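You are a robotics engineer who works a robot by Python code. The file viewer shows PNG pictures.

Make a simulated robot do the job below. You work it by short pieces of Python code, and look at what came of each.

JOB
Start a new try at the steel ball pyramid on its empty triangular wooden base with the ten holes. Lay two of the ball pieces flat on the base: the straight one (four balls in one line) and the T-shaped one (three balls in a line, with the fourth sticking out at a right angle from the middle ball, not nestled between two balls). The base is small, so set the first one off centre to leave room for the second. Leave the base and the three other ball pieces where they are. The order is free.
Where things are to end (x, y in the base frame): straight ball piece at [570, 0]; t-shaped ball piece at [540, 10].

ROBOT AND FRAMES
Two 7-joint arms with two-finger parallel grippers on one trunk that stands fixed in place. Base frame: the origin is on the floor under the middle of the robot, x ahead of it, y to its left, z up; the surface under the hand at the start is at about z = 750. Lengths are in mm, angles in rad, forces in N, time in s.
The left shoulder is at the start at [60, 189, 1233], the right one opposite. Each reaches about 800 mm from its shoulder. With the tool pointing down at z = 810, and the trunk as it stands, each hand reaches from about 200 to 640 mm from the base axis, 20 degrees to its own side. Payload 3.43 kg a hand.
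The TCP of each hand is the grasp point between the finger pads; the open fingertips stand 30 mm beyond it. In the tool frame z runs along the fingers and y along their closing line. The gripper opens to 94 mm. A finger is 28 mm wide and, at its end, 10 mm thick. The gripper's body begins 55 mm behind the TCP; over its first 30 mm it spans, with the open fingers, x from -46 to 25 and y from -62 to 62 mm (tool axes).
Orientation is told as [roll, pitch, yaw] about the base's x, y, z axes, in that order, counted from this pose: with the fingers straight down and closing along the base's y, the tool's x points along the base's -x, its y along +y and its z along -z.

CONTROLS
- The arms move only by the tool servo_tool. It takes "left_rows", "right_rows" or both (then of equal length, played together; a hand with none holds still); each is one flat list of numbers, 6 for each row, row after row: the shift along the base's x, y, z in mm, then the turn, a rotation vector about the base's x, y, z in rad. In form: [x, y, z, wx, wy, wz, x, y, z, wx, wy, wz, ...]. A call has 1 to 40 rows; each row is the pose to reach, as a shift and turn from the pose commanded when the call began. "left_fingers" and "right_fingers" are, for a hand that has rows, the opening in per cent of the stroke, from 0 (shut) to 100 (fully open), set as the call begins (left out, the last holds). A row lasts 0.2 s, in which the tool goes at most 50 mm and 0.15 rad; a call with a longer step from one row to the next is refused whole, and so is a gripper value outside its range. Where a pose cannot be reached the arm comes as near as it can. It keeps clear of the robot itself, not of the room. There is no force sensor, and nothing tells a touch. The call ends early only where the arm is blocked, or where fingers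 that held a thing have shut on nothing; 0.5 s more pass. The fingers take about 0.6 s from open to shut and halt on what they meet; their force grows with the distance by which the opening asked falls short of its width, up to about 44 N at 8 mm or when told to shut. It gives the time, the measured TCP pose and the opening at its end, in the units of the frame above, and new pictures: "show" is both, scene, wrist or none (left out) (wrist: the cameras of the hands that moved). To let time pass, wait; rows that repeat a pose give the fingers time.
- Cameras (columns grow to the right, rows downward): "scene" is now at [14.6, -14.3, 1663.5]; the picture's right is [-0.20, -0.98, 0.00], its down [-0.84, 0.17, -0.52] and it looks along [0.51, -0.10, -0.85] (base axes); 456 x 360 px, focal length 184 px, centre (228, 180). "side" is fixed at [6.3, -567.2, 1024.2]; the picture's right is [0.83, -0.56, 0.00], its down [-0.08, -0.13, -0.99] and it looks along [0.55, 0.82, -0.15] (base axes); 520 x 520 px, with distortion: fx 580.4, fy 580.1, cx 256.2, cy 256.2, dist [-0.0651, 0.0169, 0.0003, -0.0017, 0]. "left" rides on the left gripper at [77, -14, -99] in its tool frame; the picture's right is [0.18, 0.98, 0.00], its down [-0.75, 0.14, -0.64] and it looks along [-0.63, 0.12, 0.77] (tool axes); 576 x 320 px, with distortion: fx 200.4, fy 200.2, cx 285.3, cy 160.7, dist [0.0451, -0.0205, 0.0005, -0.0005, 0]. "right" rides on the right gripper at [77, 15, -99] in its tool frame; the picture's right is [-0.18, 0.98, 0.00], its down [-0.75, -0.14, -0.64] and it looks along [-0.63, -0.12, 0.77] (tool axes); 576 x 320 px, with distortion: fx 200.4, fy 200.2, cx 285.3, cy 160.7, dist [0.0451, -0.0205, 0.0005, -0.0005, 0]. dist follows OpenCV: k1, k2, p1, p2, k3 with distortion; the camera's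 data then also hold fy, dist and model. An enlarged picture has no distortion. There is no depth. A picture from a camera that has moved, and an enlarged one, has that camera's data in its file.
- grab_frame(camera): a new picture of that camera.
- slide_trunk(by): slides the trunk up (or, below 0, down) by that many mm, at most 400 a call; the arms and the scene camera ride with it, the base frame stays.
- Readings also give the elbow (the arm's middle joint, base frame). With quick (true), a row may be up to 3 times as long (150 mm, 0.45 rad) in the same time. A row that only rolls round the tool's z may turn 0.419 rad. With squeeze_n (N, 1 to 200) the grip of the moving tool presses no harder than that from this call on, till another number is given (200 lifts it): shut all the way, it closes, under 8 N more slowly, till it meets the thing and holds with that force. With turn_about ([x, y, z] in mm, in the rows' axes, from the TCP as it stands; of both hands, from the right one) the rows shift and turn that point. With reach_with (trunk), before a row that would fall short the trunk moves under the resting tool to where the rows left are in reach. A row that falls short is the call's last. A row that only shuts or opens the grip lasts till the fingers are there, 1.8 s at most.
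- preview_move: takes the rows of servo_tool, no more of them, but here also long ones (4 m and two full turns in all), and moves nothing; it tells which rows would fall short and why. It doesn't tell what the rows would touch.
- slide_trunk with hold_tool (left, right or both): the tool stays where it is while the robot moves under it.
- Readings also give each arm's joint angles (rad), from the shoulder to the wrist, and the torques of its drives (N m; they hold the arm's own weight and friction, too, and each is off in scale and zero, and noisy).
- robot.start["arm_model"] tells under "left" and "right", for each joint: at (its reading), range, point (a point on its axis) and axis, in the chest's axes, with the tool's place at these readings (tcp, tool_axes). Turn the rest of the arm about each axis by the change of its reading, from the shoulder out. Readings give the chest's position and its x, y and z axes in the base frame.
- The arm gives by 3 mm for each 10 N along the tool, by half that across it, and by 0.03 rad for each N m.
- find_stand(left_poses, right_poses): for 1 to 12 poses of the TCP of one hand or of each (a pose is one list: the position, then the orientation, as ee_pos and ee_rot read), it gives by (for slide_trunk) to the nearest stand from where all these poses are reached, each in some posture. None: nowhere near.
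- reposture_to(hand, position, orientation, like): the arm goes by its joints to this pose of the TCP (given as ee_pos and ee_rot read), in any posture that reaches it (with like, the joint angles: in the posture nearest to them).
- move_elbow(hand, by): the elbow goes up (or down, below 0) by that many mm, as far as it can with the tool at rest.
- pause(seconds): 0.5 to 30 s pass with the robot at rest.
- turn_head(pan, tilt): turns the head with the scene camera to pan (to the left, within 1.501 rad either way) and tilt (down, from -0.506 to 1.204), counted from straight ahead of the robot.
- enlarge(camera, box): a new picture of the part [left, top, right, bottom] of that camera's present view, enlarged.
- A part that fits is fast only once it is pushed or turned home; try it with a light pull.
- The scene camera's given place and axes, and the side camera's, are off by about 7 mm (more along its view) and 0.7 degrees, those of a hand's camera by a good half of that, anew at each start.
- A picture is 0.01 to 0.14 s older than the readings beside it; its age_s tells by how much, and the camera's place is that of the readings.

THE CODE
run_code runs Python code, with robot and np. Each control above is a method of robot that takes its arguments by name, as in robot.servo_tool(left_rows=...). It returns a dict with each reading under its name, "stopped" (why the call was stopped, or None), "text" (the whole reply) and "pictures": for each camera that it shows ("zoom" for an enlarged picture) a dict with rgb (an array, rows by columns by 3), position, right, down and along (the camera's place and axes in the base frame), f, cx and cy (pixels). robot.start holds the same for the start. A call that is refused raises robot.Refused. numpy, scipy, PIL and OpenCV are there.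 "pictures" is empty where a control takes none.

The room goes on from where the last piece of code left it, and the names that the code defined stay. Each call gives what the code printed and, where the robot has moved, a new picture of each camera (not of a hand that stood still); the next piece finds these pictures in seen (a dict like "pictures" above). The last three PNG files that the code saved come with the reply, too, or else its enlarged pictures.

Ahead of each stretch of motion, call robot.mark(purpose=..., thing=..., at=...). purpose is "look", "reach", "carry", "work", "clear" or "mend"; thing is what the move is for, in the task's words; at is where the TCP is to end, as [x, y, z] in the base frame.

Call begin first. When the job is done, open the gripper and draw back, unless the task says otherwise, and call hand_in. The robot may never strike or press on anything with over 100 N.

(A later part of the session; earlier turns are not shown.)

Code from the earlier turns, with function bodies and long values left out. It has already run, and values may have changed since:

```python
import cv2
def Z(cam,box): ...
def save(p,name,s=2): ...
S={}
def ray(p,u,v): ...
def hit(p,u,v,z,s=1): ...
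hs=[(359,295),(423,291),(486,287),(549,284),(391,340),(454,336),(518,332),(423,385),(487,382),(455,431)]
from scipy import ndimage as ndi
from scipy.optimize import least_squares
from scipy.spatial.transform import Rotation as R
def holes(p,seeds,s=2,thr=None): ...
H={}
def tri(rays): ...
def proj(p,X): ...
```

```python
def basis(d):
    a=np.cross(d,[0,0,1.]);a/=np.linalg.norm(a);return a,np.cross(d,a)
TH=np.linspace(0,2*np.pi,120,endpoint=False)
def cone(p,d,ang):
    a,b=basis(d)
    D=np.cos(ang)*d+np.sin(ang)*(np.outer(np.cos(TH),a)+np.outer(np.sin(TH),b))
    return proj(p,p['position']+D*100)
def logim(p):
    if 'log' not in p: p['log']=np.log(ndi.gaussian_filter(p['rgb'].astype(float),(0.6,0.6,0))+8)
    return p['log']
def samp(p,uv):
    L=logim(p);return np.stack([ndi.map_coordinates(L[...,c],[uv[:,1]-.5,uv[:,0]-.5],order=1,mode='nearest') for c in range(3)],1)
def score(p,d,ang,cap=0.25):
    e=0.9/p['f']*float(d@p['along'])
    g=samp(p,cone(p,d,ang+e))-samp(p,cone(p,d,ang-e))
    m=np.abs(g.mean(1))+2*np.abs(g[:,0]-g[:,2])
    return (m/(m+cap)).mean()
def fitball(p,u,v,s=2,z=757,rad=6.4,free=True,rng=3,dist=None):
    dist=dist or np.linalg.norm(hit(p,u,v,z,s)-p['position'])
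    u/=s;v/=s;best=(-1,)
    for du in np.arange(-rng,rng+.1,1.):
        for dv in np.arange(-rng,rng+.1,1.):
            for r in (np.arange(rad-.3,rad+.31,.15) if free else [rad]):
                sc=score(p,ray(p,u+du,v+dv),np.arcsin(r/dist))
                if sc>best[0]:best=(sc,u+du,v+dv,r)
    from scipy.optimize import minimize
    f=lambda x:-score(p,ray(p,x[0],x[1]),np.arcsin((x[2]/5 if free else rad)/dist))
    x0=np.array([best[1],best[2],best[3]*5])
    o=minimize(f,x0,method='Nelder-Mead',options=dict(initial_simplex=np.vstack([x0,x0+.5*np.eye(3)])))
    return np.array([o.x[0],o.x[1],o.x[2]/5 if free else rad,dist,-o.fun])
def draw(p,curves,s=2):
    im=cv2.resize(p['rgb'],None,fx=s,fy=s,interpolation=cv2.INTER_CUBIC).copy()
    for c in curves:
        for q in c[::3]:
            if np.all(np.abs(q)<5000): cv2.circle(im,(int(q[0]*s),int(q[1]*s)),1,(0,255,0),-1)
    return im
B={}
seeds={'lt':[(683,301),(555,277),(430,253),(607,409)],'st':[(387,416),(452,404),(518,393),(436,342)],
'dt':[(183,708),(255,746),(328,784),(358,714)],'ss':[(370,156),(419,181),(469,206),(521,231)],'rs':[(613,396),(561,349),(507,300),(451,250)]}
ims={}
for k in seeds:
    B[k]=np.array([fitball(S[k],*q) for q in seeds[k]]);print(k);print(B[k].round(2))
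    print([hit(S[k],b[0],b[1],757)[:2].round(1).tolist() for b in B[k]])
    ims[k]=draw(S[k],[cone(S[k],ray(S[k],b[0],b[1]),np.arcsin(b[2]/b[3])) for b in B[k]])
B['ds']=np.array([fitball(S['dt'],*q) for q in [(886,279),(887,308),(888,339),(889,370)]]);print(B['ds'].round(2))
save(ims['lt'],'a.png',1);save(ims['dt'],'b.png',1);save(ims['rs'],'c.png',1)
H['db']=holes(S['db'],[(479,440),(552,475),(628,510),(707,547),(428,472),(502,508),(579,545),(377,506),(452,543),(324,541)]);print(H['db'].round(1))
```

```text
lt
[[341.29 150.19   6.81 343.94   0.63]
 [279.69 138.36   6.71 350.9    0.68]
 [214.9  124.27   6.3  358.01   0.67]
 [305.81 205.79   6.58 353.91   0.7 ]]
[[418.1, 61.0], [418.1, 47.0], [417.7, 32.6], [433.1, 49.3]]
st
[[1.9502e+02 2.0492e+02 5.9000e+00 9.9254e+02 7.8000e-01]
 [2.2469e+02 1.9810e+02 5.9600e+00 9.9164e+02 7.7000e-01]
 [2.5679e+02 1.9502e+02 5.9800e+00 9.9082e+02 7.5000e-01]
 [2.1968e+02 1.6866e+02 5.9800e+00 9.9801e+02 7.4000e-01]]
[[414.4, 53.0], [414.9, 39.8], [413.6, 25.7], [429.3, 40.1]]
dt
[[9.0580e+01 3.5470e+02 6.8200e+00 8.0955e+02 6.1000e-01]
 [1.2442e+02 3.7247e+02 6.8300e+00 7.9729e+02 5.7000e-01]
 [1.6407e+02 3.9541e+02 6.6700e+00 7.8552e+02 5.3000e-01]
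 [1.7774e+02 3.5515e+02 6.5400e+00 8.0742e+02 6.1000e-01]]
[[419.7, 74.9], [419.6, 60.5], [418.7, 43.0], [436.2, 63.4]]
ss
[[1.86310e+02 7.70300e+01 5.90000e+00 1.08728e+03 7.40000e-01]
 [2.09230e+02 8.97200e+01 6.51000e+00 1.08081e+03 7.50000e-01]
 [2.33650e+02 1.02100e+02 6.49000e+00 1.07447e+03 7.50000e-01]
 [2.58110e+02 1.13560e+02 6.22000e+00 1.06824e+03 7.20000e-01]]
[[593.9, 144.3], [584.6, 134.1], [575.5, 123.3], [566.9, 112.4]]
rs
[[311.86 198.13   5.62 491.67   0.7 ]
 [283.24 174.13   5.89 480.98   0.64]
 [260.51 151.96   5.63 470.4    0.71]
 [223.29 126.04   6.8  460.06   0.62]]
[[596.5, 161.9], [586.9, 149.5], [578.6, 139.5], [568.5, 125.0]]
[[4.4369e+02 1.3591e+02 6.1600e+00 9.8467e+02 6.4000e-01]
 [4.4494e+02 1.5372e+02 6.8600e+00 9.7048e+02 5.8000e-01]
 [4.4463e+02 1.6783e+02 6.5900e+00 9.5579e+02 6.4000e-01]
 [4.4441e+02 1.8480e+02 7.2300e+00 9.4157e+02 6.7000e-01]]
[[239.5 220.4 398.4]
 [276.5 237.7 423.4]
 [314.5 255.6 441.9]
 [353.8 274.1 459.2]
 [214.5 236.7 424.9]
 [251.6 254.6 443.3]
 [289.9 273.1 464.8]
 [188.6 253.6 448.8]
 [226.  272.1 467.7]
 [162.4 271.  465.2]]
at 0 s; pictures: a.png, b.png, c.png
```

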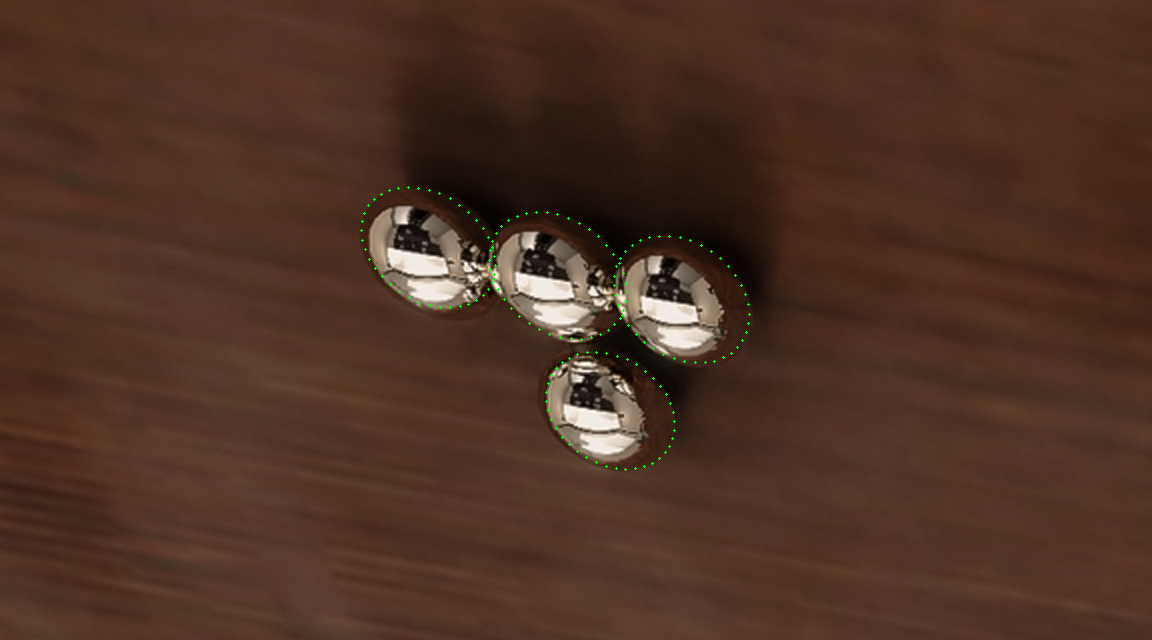

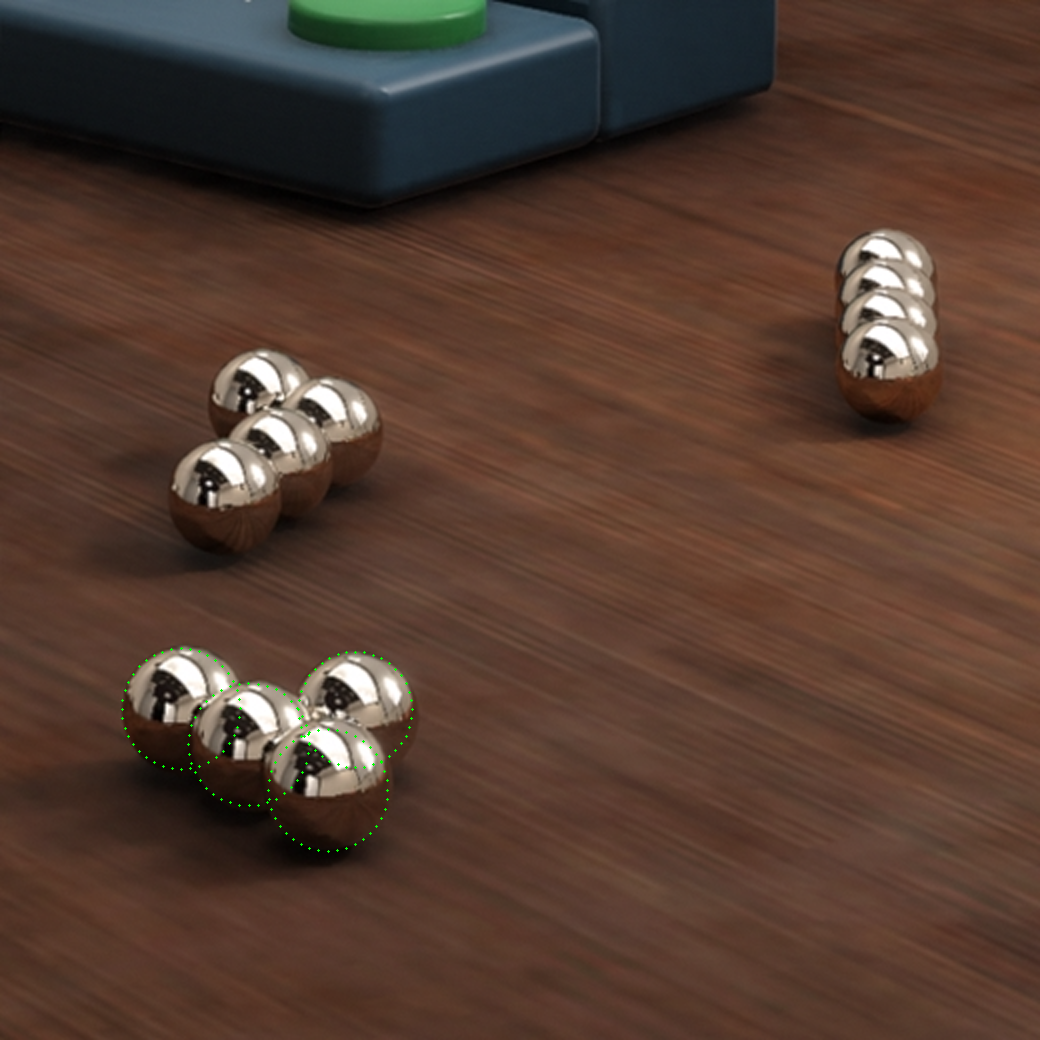

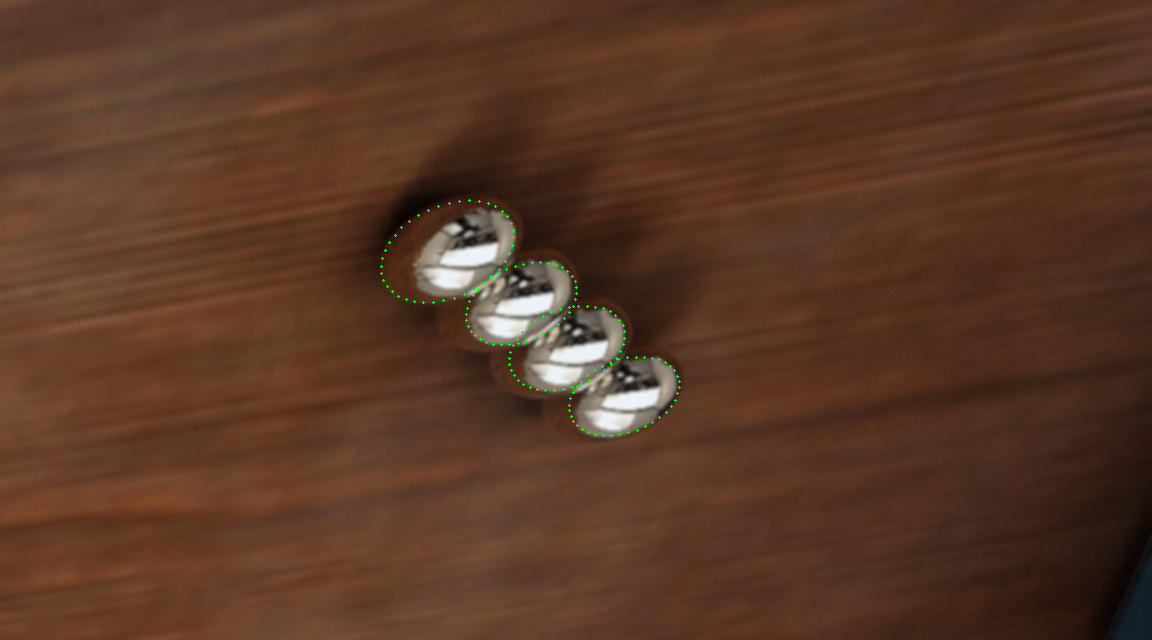

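```python
np.set_printoptions(suppress=True,linewidth=160)
CAM={'s':'scene','d':'side','l':'left','r':'right'}
R0=np.diag([-1.,1,-1])
def toolR(rpy): return R.from_euler('xyz',rpy).as_matrix()@R0
s3=np.sqrt(3)/2
HL=np.array([(s3,1.5),(s3,.5),(s3,-.5),(s3,-1.5),(0,1),(0,0),(0,-1),(-s3,.5),(-s3,-.5),(-2*s3,0)])
PAR={'scene':np.zeros(6),'side':np.zeros(6),'left':np.zeros(6),'right':np.zeros(6),
 'base':np.array([556,9,-.125,14.8]),'zt':np.array([750.]),'th':np.array([4.7]),'fin':np.array([13.,0,30]),
 'T':np.array([418,61,418,47,418,32,433,49.]),'St':np.array([582,139,.876,14.5])}
PRI={'scene':(np.zeros(6),np.array([4,4,7,.007,.007,.007])),'side':(np.zeros(6),np.array([4,4,7,.007,.007,.007])),
 'left':(np.zeros(6),np.array([2.5,2.5,4,.0045,.0045,.0045])),'right':(np.zeros(6),np.array([2.5,2.5,4,.0045,.0045,.0045])),
 'zt':(np.array([750.]),np.array([4.])),'th':(np.array([4.7]),np.array([.2])),'fin':(np.array([13,0,30.]),np.array([1,1.5,.4]))}
RB=7.0
def corr(k,P=None):
    P=P or PAR;p=S[k];e=P[CAM[k[0]]]
    A=np.c_[p['right'],p['down'],p['along']]
    q=dict(p);q['position']=p['position']+A@e[:3]
    A2=A@R.from_rotvec(e[3:]).as_matrix()
    q['right'],q['down'],q['along']=A2.T
    return q
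def holes3(P=None):
    P=P or PAR;x,y,a,d=P['base'];c,s=np.cos(a),np.sin(a)
    return np.c_[HL@np.array([[c,s],[-s,c]])*d+[x,y],np.full(10,P['zt'][0]+P['th'][0])]
def T3(P=None):
    P=P or PAR;return np.c_[P['T'].reshape(4,2),np.full(4,P['zt'][0]+RB)]
def St3(P=None):
    P=P or PAR;x,y,a,d=P['St'];t=np.array([1.5,.5,-.5,-1.5])*d
    return np.c_[x+t*np.cos(a),y+t*np.sin(a),np.full(4,P['zt'][0]+RB)]
def tips(rd,h,sg):
    t=np.array(rd[h+'_ee_pos']);M=toolR(rd[h+'_ee_rot']);w=rd[h+'_width']/2
    return lambda P:np.array([t+M@[sx*P['fin'][0],sy*(w+P['fin'][1]),P['fin'][2]] for sx,sy in sg])
OBS=[]
def add(k,fn,uv,sig,s=1,name=''): OBS.append((k,fn,np.array(uv,float)/s,sig,name))
for k in ('sb','rb','lb','db'): add(k,holes3,H[k][:,:2],.4,name='holes')
add('lt',T3,[(683,301),(558,277),(433,253),(609,409)],1,2,'T')
add('st',T3,seeds['st'],1,2,'T');add('dt',T3,seeds['dt'],1,2,'T')
add('ss',St3,seeds['ss'],1,2,'St');add('rs',St3,seeds['rs'],1.2,2,'St');add('dt',St3,[(886,279),(887,308),(888,339),(889,370)],1,2,'St')
st=robot.start
add('lf',tips(st,'left',[(1,-1),(-1,-1),(1,1),(-1,1)]),[(340,133),(343,258),(835,219),(787,326)],1,2,'tips')
add('dfl',tips(st,'left',[(1,1),(-1,1),(1,-1)]),[(263,868),(451,854),(592,940)],2,2,'tips')
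add('dfr',tips(st,'right',[(1,1),(-1,1),(1,-1)]),[(113,851),(243,838),(704,921)],2,2,'tips')
def solve(verbose=True):
    keys=list(PAR);sz=np.cumsum([0]+[len(PAR[k]) for k in keys])
    un=lambda x:{k:x[sz[i]:sz[i+1]] for i,k in enumerate(keys)}
    def res(x):
        P=un(x)
        r=[((proj(corr(k,P),fn(P))-uv)/sig).ravel() for k,fn,uv,sig,_ in OBS]
        r+=[(P[k]-m)/s for k,(m,s) in PRI.items()]
        return np.concatenate(r)
    o=least_squares(res,np.concatenate([PAR[k] for k in keys]),x_scale='jac')
    PAR.update(un(o.x));sd=un(np.sqrt(np.diag(np.linalg.pinv(o.jac.T@o.jac))))
    if verbose:
        for k in keys: print(k,PAR[k].round(3),'+-',sd[k].round(3))
        print([(k,n,round(float(np.sqrt(((proj(corr(k),fn(PAR))-uv)**2).mean())),2)) for k,fn,uv,sig,n in OBS],o.cost)
solve()
print(holes3().round(1));print(T3().round(1));print(St3().round(1))
print('timer',[hit(corr('dt'),u,v,PAR['zt'][0],2).round() for u,v in [(375,205),(775,85)]])
print('L piece',[hit(corr('ss'),u,v,757,2).round() for u,v in [(396,548),(462,537),(498,580),(537,627)]])
```

```text
scene [ 1.526 -0.573 10.962  0.001 -0.01  -0.008] +- [2.988 3.121 2.188 0.003 0.003 0.002]
side [-1.649  1.931 -3.421 -0.003  0.009 -0.003] +- [1.735 0.846 1.311 0.001 0.002 0.001]
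left [ 3.246 -1.774 -4.489 -0.006 -0.008 -0.004] +- [0.461 0.528 0.899 0.002 0.002 0.002]
right [-0.224 -1.241  6.374 -0.    -0.002 -0.004] +- [0.946 1.216 1.341 0.003 0.003 0.002]
base [557.531   4.568  -0.121  14.958] +- [0.614 0.667 0.002 0.029]
zt [749.78] +- [0.534]
th [4.684] +- [0.129]
fin [13.816  0.881 29.889] +- [0.198 0.272 0.39 ]
T [416.659  58.661 416.7    44.178 416.707  29.831 431.901  46.13 ] +- [0.568 0.563 0.586 0.579 0.605 0.596 0.578 0.576]
St [581.446 134.7     0.895  14.48 ] +- [0.655 0.719 0.006 0.153]
[('sb', 'holes', 0.1), ('rb', 'holes', 0.09), ('lb', 'holes', 0.06), ('db', 'holes', 0.1), ('lt', 'T', 0.45), ('st', 'T', 0.38), ('dt', 'T', 0.49), ('ss', 'St', 0.43), ('rs', 'St', 0.22), ('dt', 'St', 0.22), ('lf', 'tips', 0.23), ('dfl', 'tips', 0.72), ('dfr', 'tips', 0.56)] 17.59934874325654
[[573.1  25.3 754.5]
 [571.3  10.4 754.5]
 [569.5  -4.4 754.5]
 [567.7 -19.3 754.5]
 [559.3  19.4 754.5]
 [557.5   4.6 754.5]
 [555.7 -10.3 754.5]
 [545.6  13.6 754.5]
 [543.8  -1.3 754.5]
 [531.8   7.7 754.5]]
[[416.7  58.7 756.8]
 [416.7  44.2 756.8]
 [416.7  29.8 756.8]
 [431.9  46.1 756.8]]
[[595.  151.7 756.8]
 [586.  140.4 756.8]
 [576.9 129.  756.8]
 [567.9 117.7 756.8]]
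timer [array([573., 244., 750.]), array([666., 267., 750.])]
L piece [array([490., 151., 757.]), array([490., 137., 757.]), array([478., 129., 757.]), array([465., 122., 757.])]
at 0 s; pictures: none, as the robot has not moved
```

```python
cmd={'p':np.array(st['left_ee_pos'],float),'yaw':float(st['left_ee_rot'][2])}
def ease(n,ramp=.25):
    t=np.linspace(0,1,2001);v=np.minimum(1,np.minimum(t,1-t)/ramp);v=.5-.5*np.cos(np.pi*v)
    s=np.cumsum(v);s/=s[-1];return np.interp(np.arange(1,n+1)/n,t,s)
def bez(P,u):
    P=[np.array(p,float) for p in P]
    while len(P)>1:P=[(1-u)*a+u*b for a,b in zip(P,P[1:])]
    return P[0]
def mkrows(ps,yaws):
    rows=np.c_[np.array(ps)-cmd['p'],np.zeros((len(ps),2)),np.array(yaws)-cmd['yaw']]
    d=np.diff(np.vstack([np.zeros(6),rows]),axis=0)
    print('max step',np.linalg.norm(d[:,:3],axis=1).max().round(1),np.abs(d[:,5]).max().round(3),len(rows))
    return rows
def play(rows,**kw):
    r=robot.servo_tool(left_rows=[float(x) for x in rows.ravel()],**kw)
    cmd['p']=cmd['p']+rows[-1,:3];cmd['yaw']+=rows[-1,5]
    print('stopped',r['stopped'],'t',r['t'],'cmd',cmd['p'].round(1),round(cmd['yaw'],3),'meas',r['left_ee_pos'],r['left_ee_rot'],r['left_width'])
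    return r
tg=np.array([424.3,46,822]);u=ease(15)
rows=mkrows([bez([cmd['p'],[424.3,46,915],tg],x) for x in u],cmd['yaw']+(np.pi/2-cmd['yaw'])*u)
pv=robot.preview_move(left_rows=[float(x) for x in rows.ravel()]);print(pv['text'])
full=mkrows([tg,[424.3,46,782],[480,26,830],[540,7,800],[540,7,787],[540,7,840],[581,135,840],[581,135,783],[570,3,830],[570,3,786]],[1.571,1.571,0,-1.785,-1.785,-1.785,-.676,-.676,-.121,-.121])
print(robot.preview_move(left_rows=[float(x) for x in full.ravel()])['text'])
```

```text
max step 29.0 0.14 15
every row is in reach
max step 227.2 1.785 10
every row is in reach
at 0 s; pictures: scene, side
```

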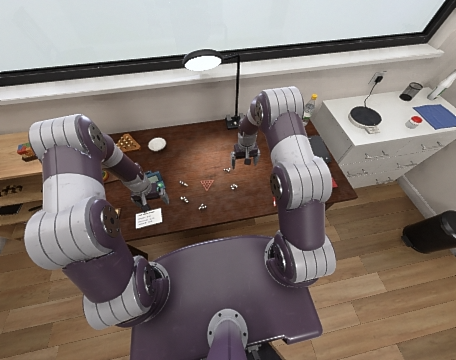

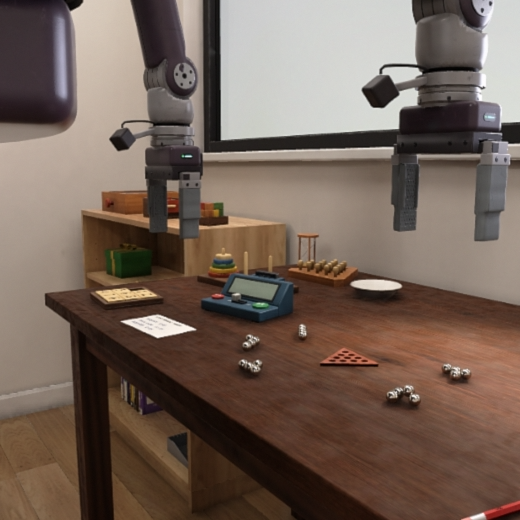

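```python
robot.mark(purpose='reach',thing='t-shaped ball piece',at=[424.3,46,782])
rA=play(rows,left_fingers=52)
S['lA']=Z('left',[200,30,380,170]);
def overlay(k,balls=(),pts=(),circ=()):
    q=corr(k);cv=[]
    for X in balls:
        d=X-q['position'];n=np.linalg.norm(d);cv.append(cone(q,d/n,np.arcsin(RB/n)))
    for X in circ: cv.append(proj(q,X+5*np.c_[np.cos(TH),np.sin(TH),0*TH]))
    im=draw(q,cv)
    for X in pts:
        u=proj(q,X)[0]*2;cv2.drawMarker(im,(int(u[0]),int(u[1])),(255,255,0),cv2.MARKER_CROSS,12,1)
    return im
ALL=[(1,-1),(-1,-1),(1,1),(-1,1)]
save(overlay('lA',T3(),tips(rA,'left',ALL)(PAR)),'a.png',1)
S['dA']=Z('side',[205,295,300,390]);save(overlay('dA',T3(),tips(rA,'left',ALL)(PAR)),'b.png',1)
S['lAb']=Z('left',[0,0,180,100]);save(overlay('lAb',circ=holes3()),'c.png',1)
```

```text
stopped None t 3.9 cmd [424.3  46.  822. ] 1.571 meas [422.5, 47.5, 823.6] [0.002, -0.001, 1.569] 49.3
at 4 s; pictures: scene, left, side, a.png, b.png, c.png
```

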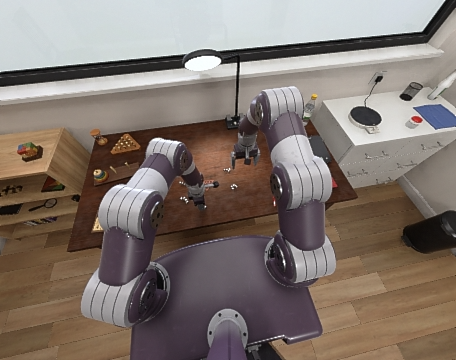

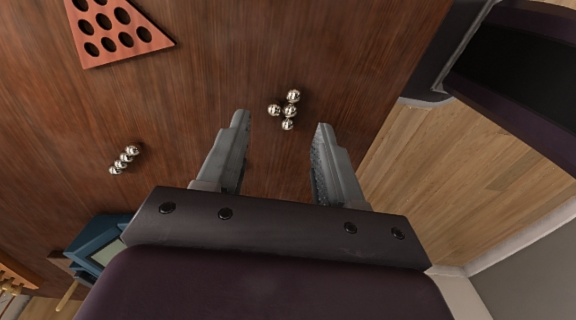

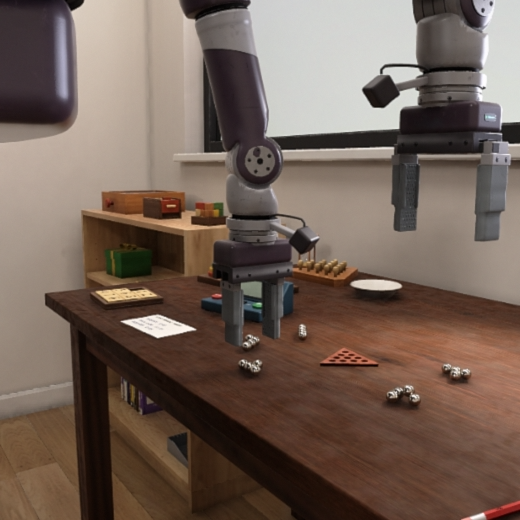

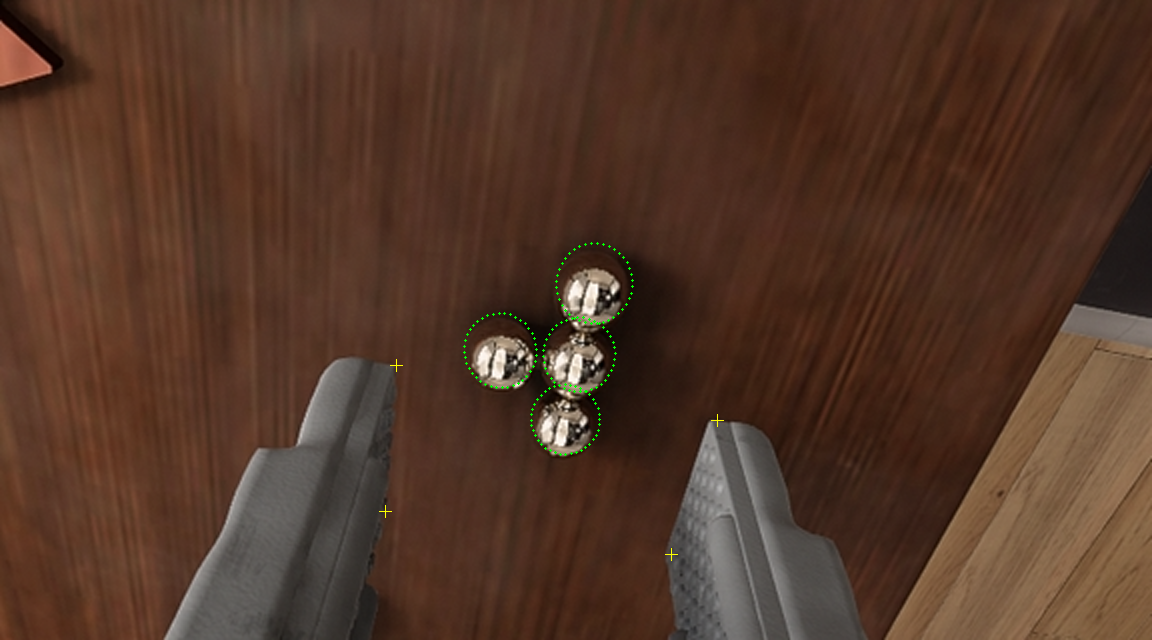

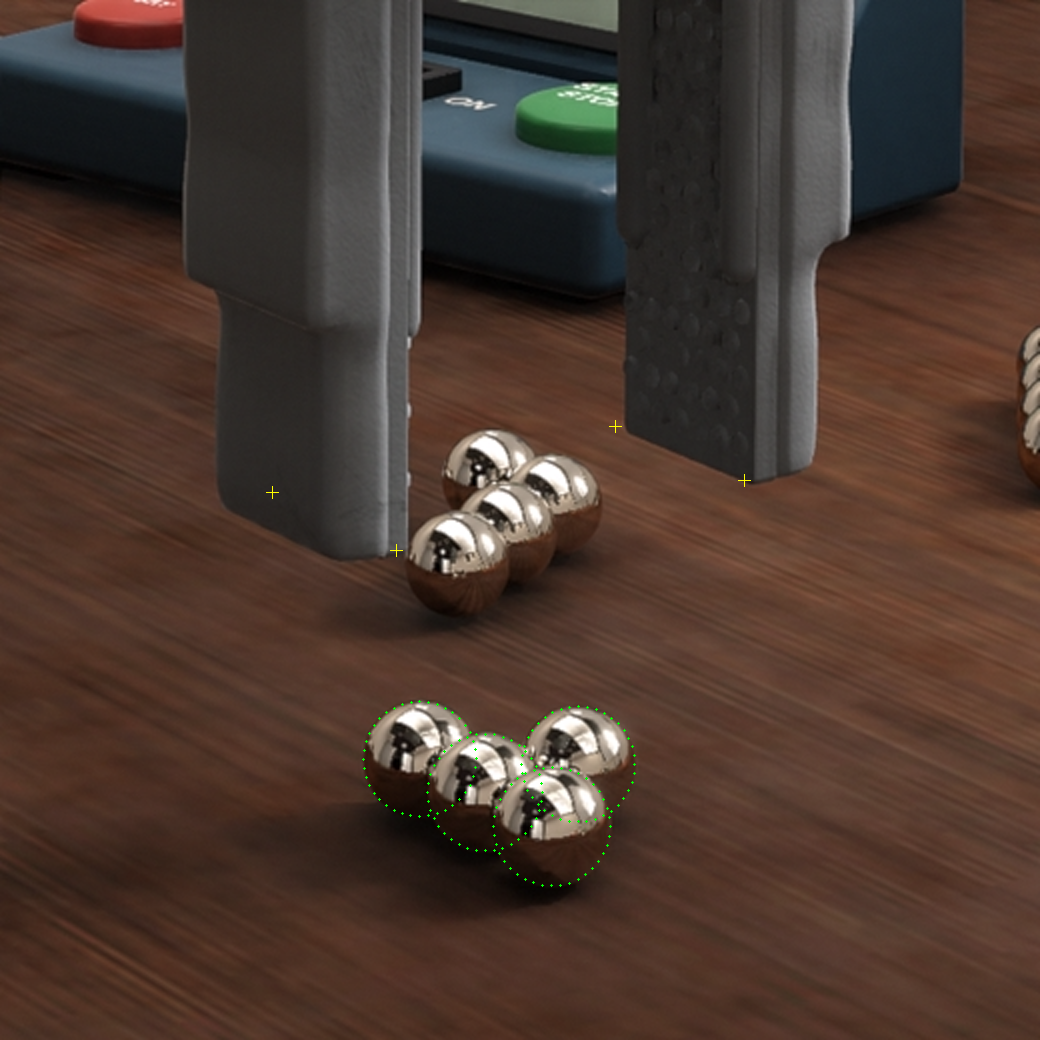

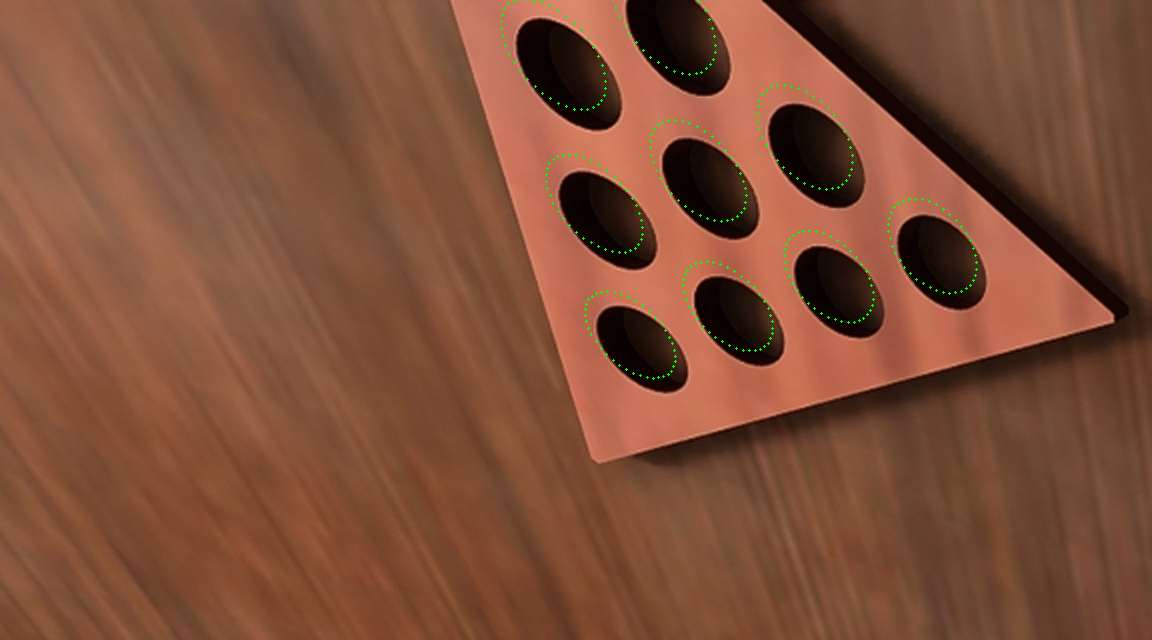

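```python
POSE={}
def newpose(name,rd,h,keys):
    PAR['e'+name]=np.zeros(6);PRI['e'+name]=(np.zeros(6),np.array([.5,.5,.5,.0015,.0015,.0015]))
    for k in keys: POSE[k]=(name,np.array(rd[h+'_ee_pos']))
def corr(k,P=None):
    P=P or PAR;p=S[k];e=P[CAM[k[0]]]
    A=np.c_[p['right'],p['down'],p['along']]
    q=dict(p);pos=p['position']+A@e[:3]
    A2=A@R.from_rotvec(e[3:]).as_matrix()
    if k in POSE:
        n,t=POSE[k];E=P['e'+n];M=R.from_rotvec(E[3:]).as_matrix();pos=t+E[:3]+M@(pos-t);A2=M@A2
    q['position']=pos;q['right'],q['down'],q['along']=A2.T
    return q
def tpose(rd,h,n,P):
    E=P['e'+n] if n else np.zeros(6)
    return np.array(rd[h+'_ee_pos'])+E[:3],R.from_rotvec(E[3:]).as_matrix()@toolR(rd[h+'_ee_rot'])
def tips(rd,h,sg,n=None):
    w=rd[h+'_width']/2
    def f(P):
        t,M=tpose(rd,h,n,P)
        return np.array([t+M@[sx*P['fin'][0],sy*(w+P['fin'][1]),P['fin'][2]] for sx,sy in sg])
    return f
newpose('0',st,'left',['lb','lt','lf']);newpose('R',st,'right',['rb','rs']);newpose('A',rA,'left',['lA','lAb','lAs','lAt'])
OBS[:]=[o for o in OBS if o[4]!='tips']
add('lf',tips(st,'left',ALL,'0'),[(340,133),(343,258),(835,219),(787,326)],1,2,'tips')
add('dfl',tips(st,'left',[(1,1),(-1,1),(1,-1)],'0'),[(263,868),(451,854),(592,940)],1.2,2,'tips')
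add('dfr',tips(st,'right',[(1,1),(-1,1),(1,-1)],'R'),[(113,851),(243,838),(704,921)],1.2,2,'tips')
add('dA',tips(rA,'left',[(1,-1),(-1,-1),(1,1)],'A'),[(756,484),(625,429),(407,553)],1.2,2,'tips')
add('lA',tips(rA,'left',[(1,-1),(1,1),(-1,1)],'A'),[(396,366),(712,421),(668,553)],1.2,2,'tips')
hA=holes(S['lAb'],[(642,348),(607,220),(568,74),(739,320),(710,188),(839,291),(816,155),(941,262)])
add('lAb',lambda P:holes3(P)[[0,1,2,4,5,7,8,9]],hA[:,:2],.6,name='holes')
add('lA',T3,[(564,423),(578,359),(593,289),(502,352)],1,2,'T')
solve()
S['lAs']=Z('left',[75,130,183,190]);save(overlay('lAs',St3()),'a.png',1)
S['lAt']=Z('left',[230,80,338,140]);save(overlay('lAt',T3()),'b.png',1)
```

```text
scene [ 2.513  0.062 10.886  0.002 -0.011 -0.008] +- [2.936 3.092 2.351 0.003 0.003 0.002]
side [-2.168  2.234 -3.271 -0.003  0.01  -0.002] +- [1.476 0.89  1.45  0.001 0.002 0.001]
left [ 3.18  -1.234 -5.465 -0.004 -0.006 -0.003] +- [0.377 0.417 0.623 0.002 0.002 0.002]
right [-0.085 -1.118  6.023 -0.    -0.002 -0.003] +- [0.877 1.201 1.322 0.003 0.003 0.002]
base [557.388   5.112  -0.121  14.965] +- [0.461 0.496 0.002 0.032]
zt [749.798] +- [0.557]
th [4.619] +- [0.131]
fin [13.881  0.941 29.903] +- [0.127 0.143 0.39 ]
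T [416.393  59.045 416.416  44.542 416.417  30.181 431.602  46.404] +- [0.419 0.43  0.425 0.431 0.433 0.434 0.421 0.433]
St [581.33  135.274   0.895  14.493] +- [0.544 0.568 0.006 0.154]
e0 [-0.112  0.393  0.33  -0.    -0.001  0.   ] +- [0.405 0.443 0.369 0.001 0.001 0.001]
eR [-0.181  0.243 -0.269 -0.    -0.     0.   ] +- [0.469 0.462 0.388 0.001 0.001 0.001]
eA [ 0.314 -0.592  0.023 -0.    -0.    -0.001] +- [0.381 0.378 0.352 0.001 0.001 0.001]
[('sb', 'holes', 0.1), ('rb', 'holes', 0.09), ('lb', 'holes', 0.06), ('db', 'holes', 0.08), ('lt', 'T', 0.58), ('st', 'T', 0.49), ('dt', 'T', 0.62), ('ss', 'St', 0.51), ('rs', 'St', 0.21), ('dt', 'St', 0.22), ('lf', 'tips', 0.75), ('dfl', 'tips', 0.56), ('dfr', 'tips', 0.28), ('dA', 'tips', 0.8), ('lA', 'tips', 0.84), ('lAb', 'holes', 0.11), ('lA', 'T', 0.87)] 28.595133115050135
at 4 s; pictures: a.png, b.png
```

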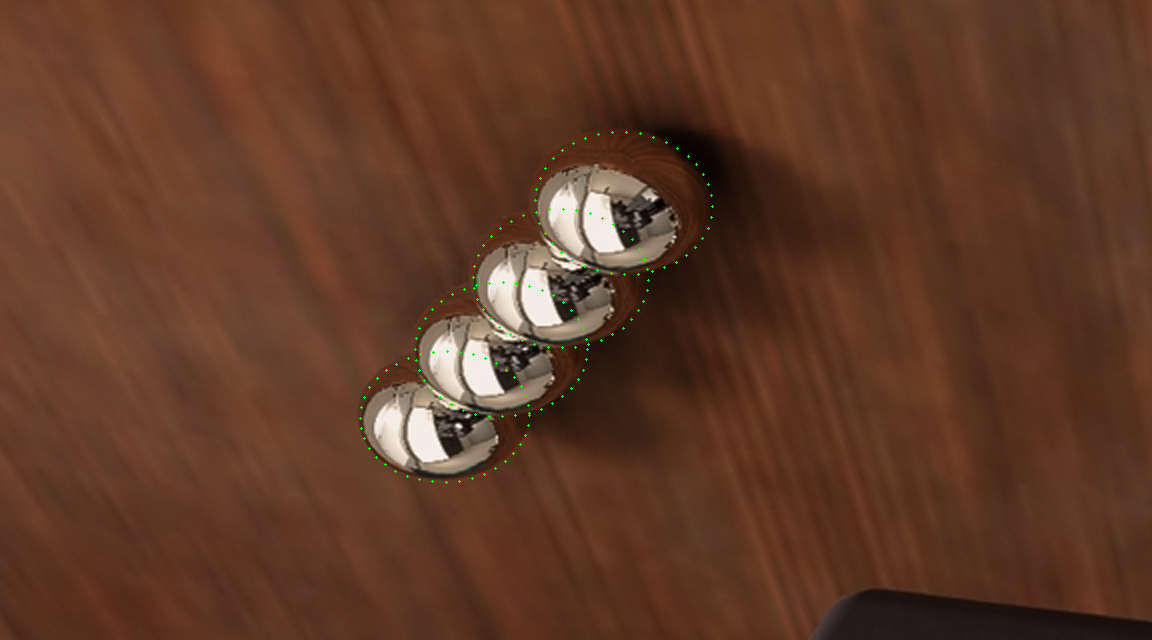

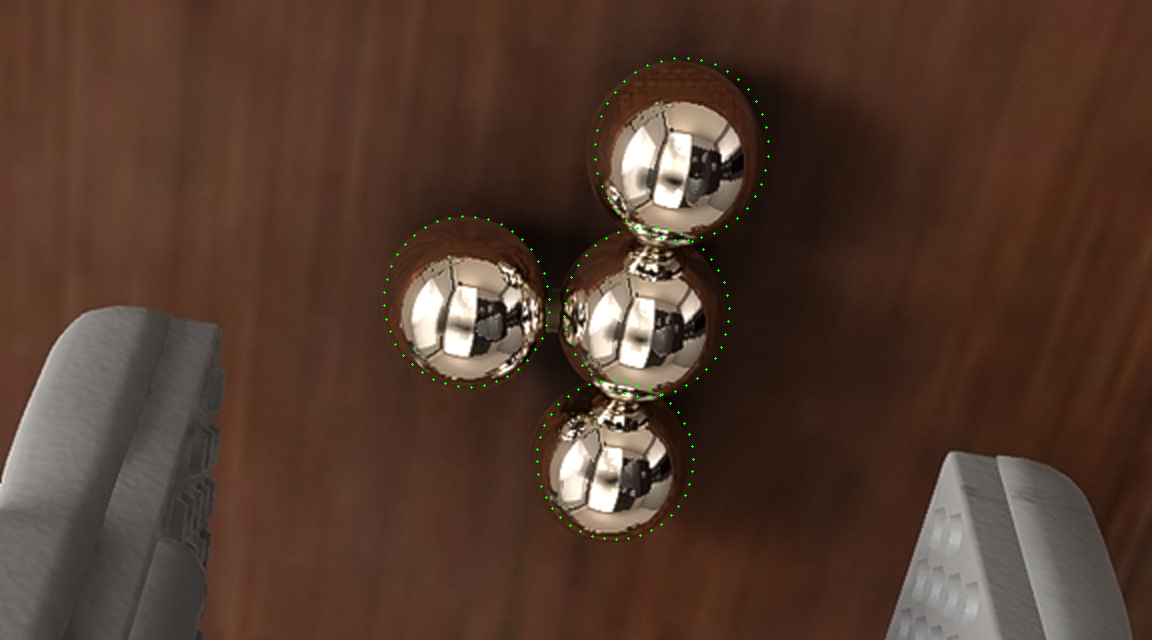

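```python
RB=6.85
def goto(rd,tg,yaw,n,**kw):
    u=ease(n);d=np.array(tg)-np.array(rd['left_ee_pos']);dy=yaw-rd['left_ee_rot'][2]
    return play(mkrows([cmd['p']+d*x for x in u],cmd['yaw']+dy*u),**kw)
rB=goto(rA,[424.0,46.6,782.3],1.575,5)
S['lB']=Z('left',[225,100,345,180]);save(overlay('lB',T3(),tips(rB,'left',ALL)(PAR)),'a.png',1)
S['dB']=Z('side',[205,315,295,405]);save(overlay('dB',T3(),tips(rB,'left',ALL)(PAR)),'b.png',1)
```

```text
max step 11.0 0.002 5
stopped None t 5.3 cmd [425.8  45.1 780.7] 1.577 meas [424.9, 45.1, 782.8] [-0.001, -0.003, 1.578] 49.3
at 5 s; pictures: scene, left, side, a.png, b.png
```

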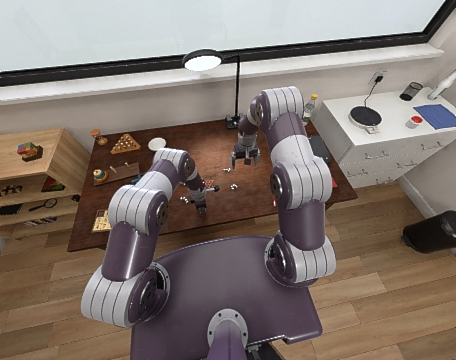

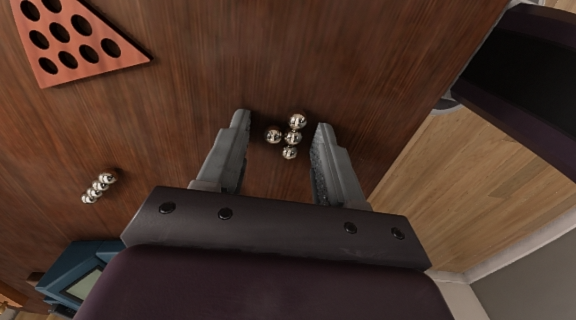

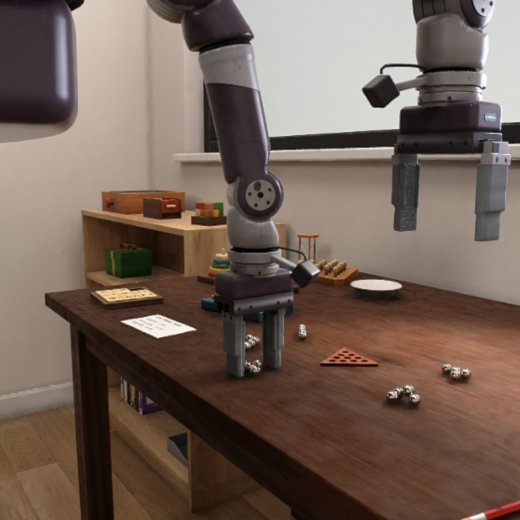

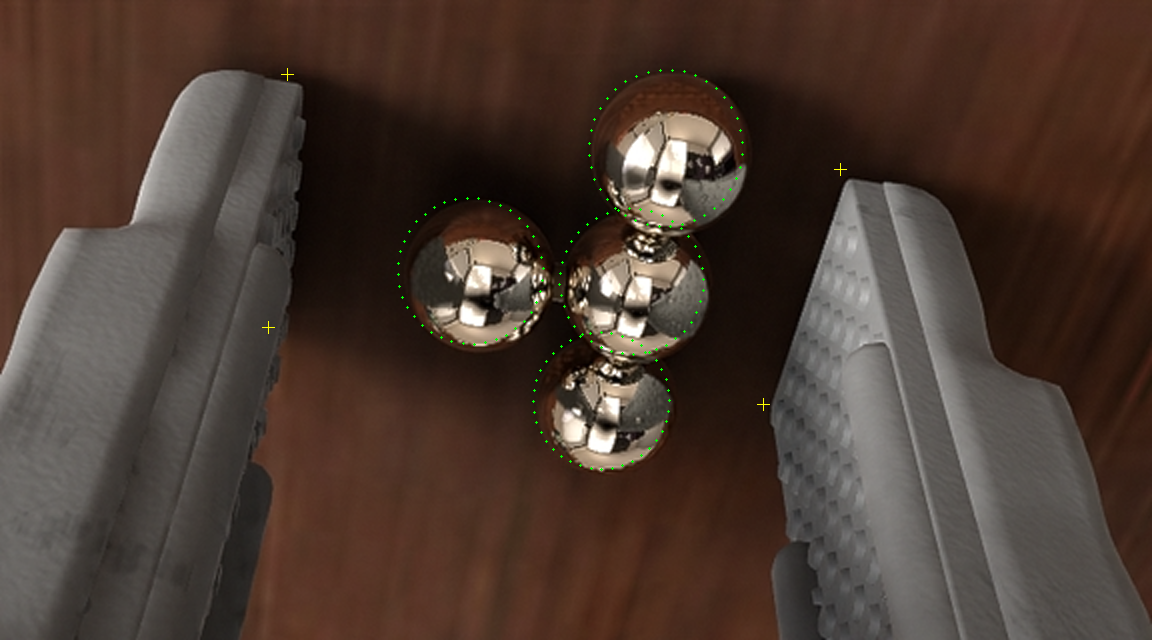

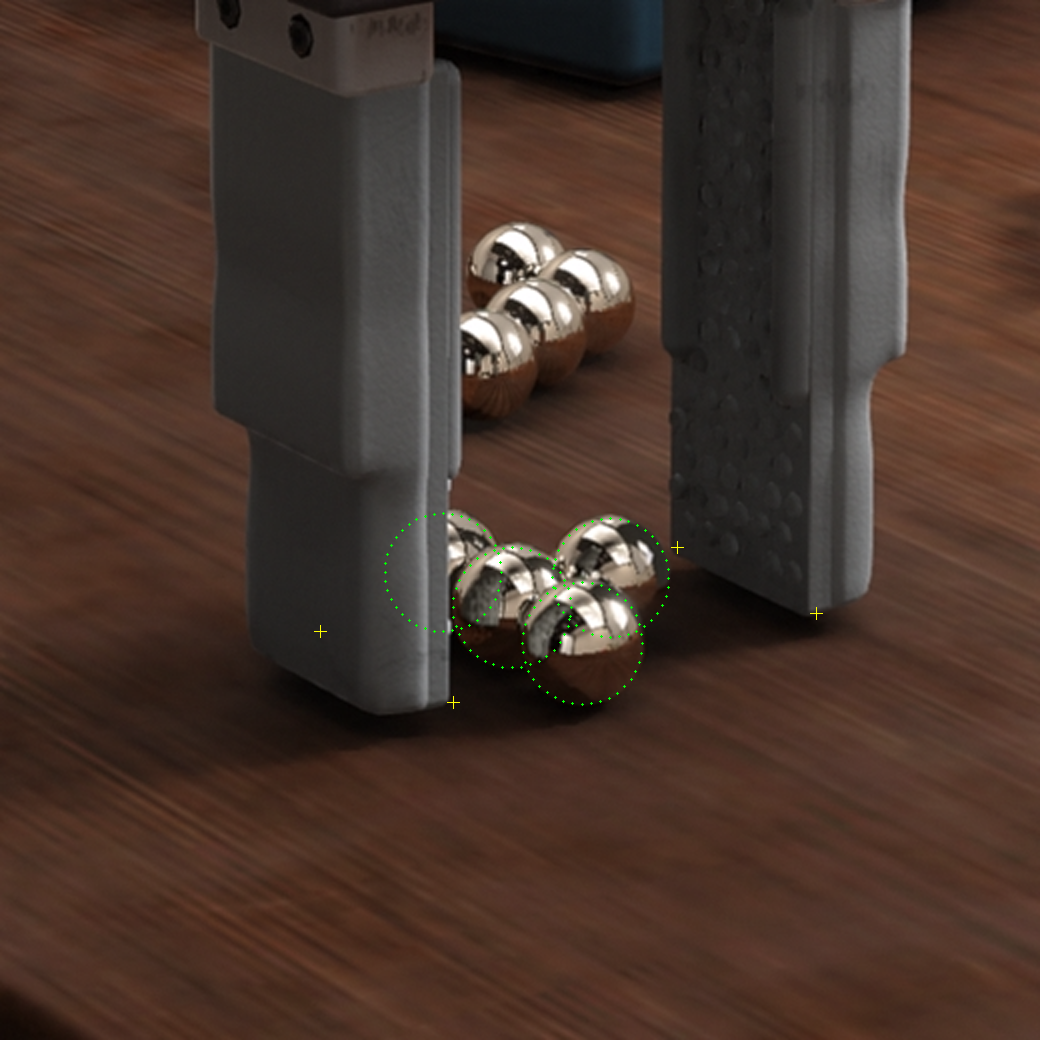

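```python
for rd,k in ((st,'lf'),(rA,'lA'),(rA,'lAt'),(rB,'lB')):
    M=toolR(rd['left_ee_rot']);p=S[k]
    print(k,(M.T@(p['position']-rd['left_ee_pos'])).round(2),(M.T@p['along']).round(4),(M.T@p['right']).round(4))
S['lBb']=Z('left',[0,0,180,100])
rC=play(np.zeros((1,6)),left_fingers=0,squeeze_n=16)
S['lC']=Z('left',[225,100,345,180]);save(overlay('lC',T3(),tips(rC,'left',ALL)(PAR)),'a.png',1)
S['dC']=Z('side',[205,315,295,405]);save(overlay('dC',T3(),tips(rC,'left',ALL)(PAR)),'b.png',1)
M=toolR(rC['left_ee_rot']);p=S['lC'];print((M.T@(p['position']-rC['left_ee_pos'])).round(2),p['position'],S['lB']['position'])
```

```text
lf [  78.29  -14.78 -100.74] [-0.6308  0.1203  0.7664] [ 0.185   0.9827 -0.0019]
lA [ 77.47 -15.04 -99.41] [-0.6303  0.119   0.7671] [ 0.1833  0.9831 -0.002 ]
lAt [ 77.47 -15.04 -99.41] [-0.6303  0.119   0.7671] [ 0.1833  0.9831 -0.002 ]
lB [ 77.1  -13.34 -99.82] [-0.6301  0.1184  0.7675] [0.1849 0.9828 0.0002]
stopped None t 7.4 cmd [425.8  45.1 780.7] 1.577 meas [424.8, 44.9, 782.7] [0.001, -0.005, 1.578] 27.9
[ 77.   -13.24 -99.9 ] [438.7 -32.5 882.2] [438.7 -32.2 882.4]
at 7 s; pictures: scene, left, side, a.png, b.png
```

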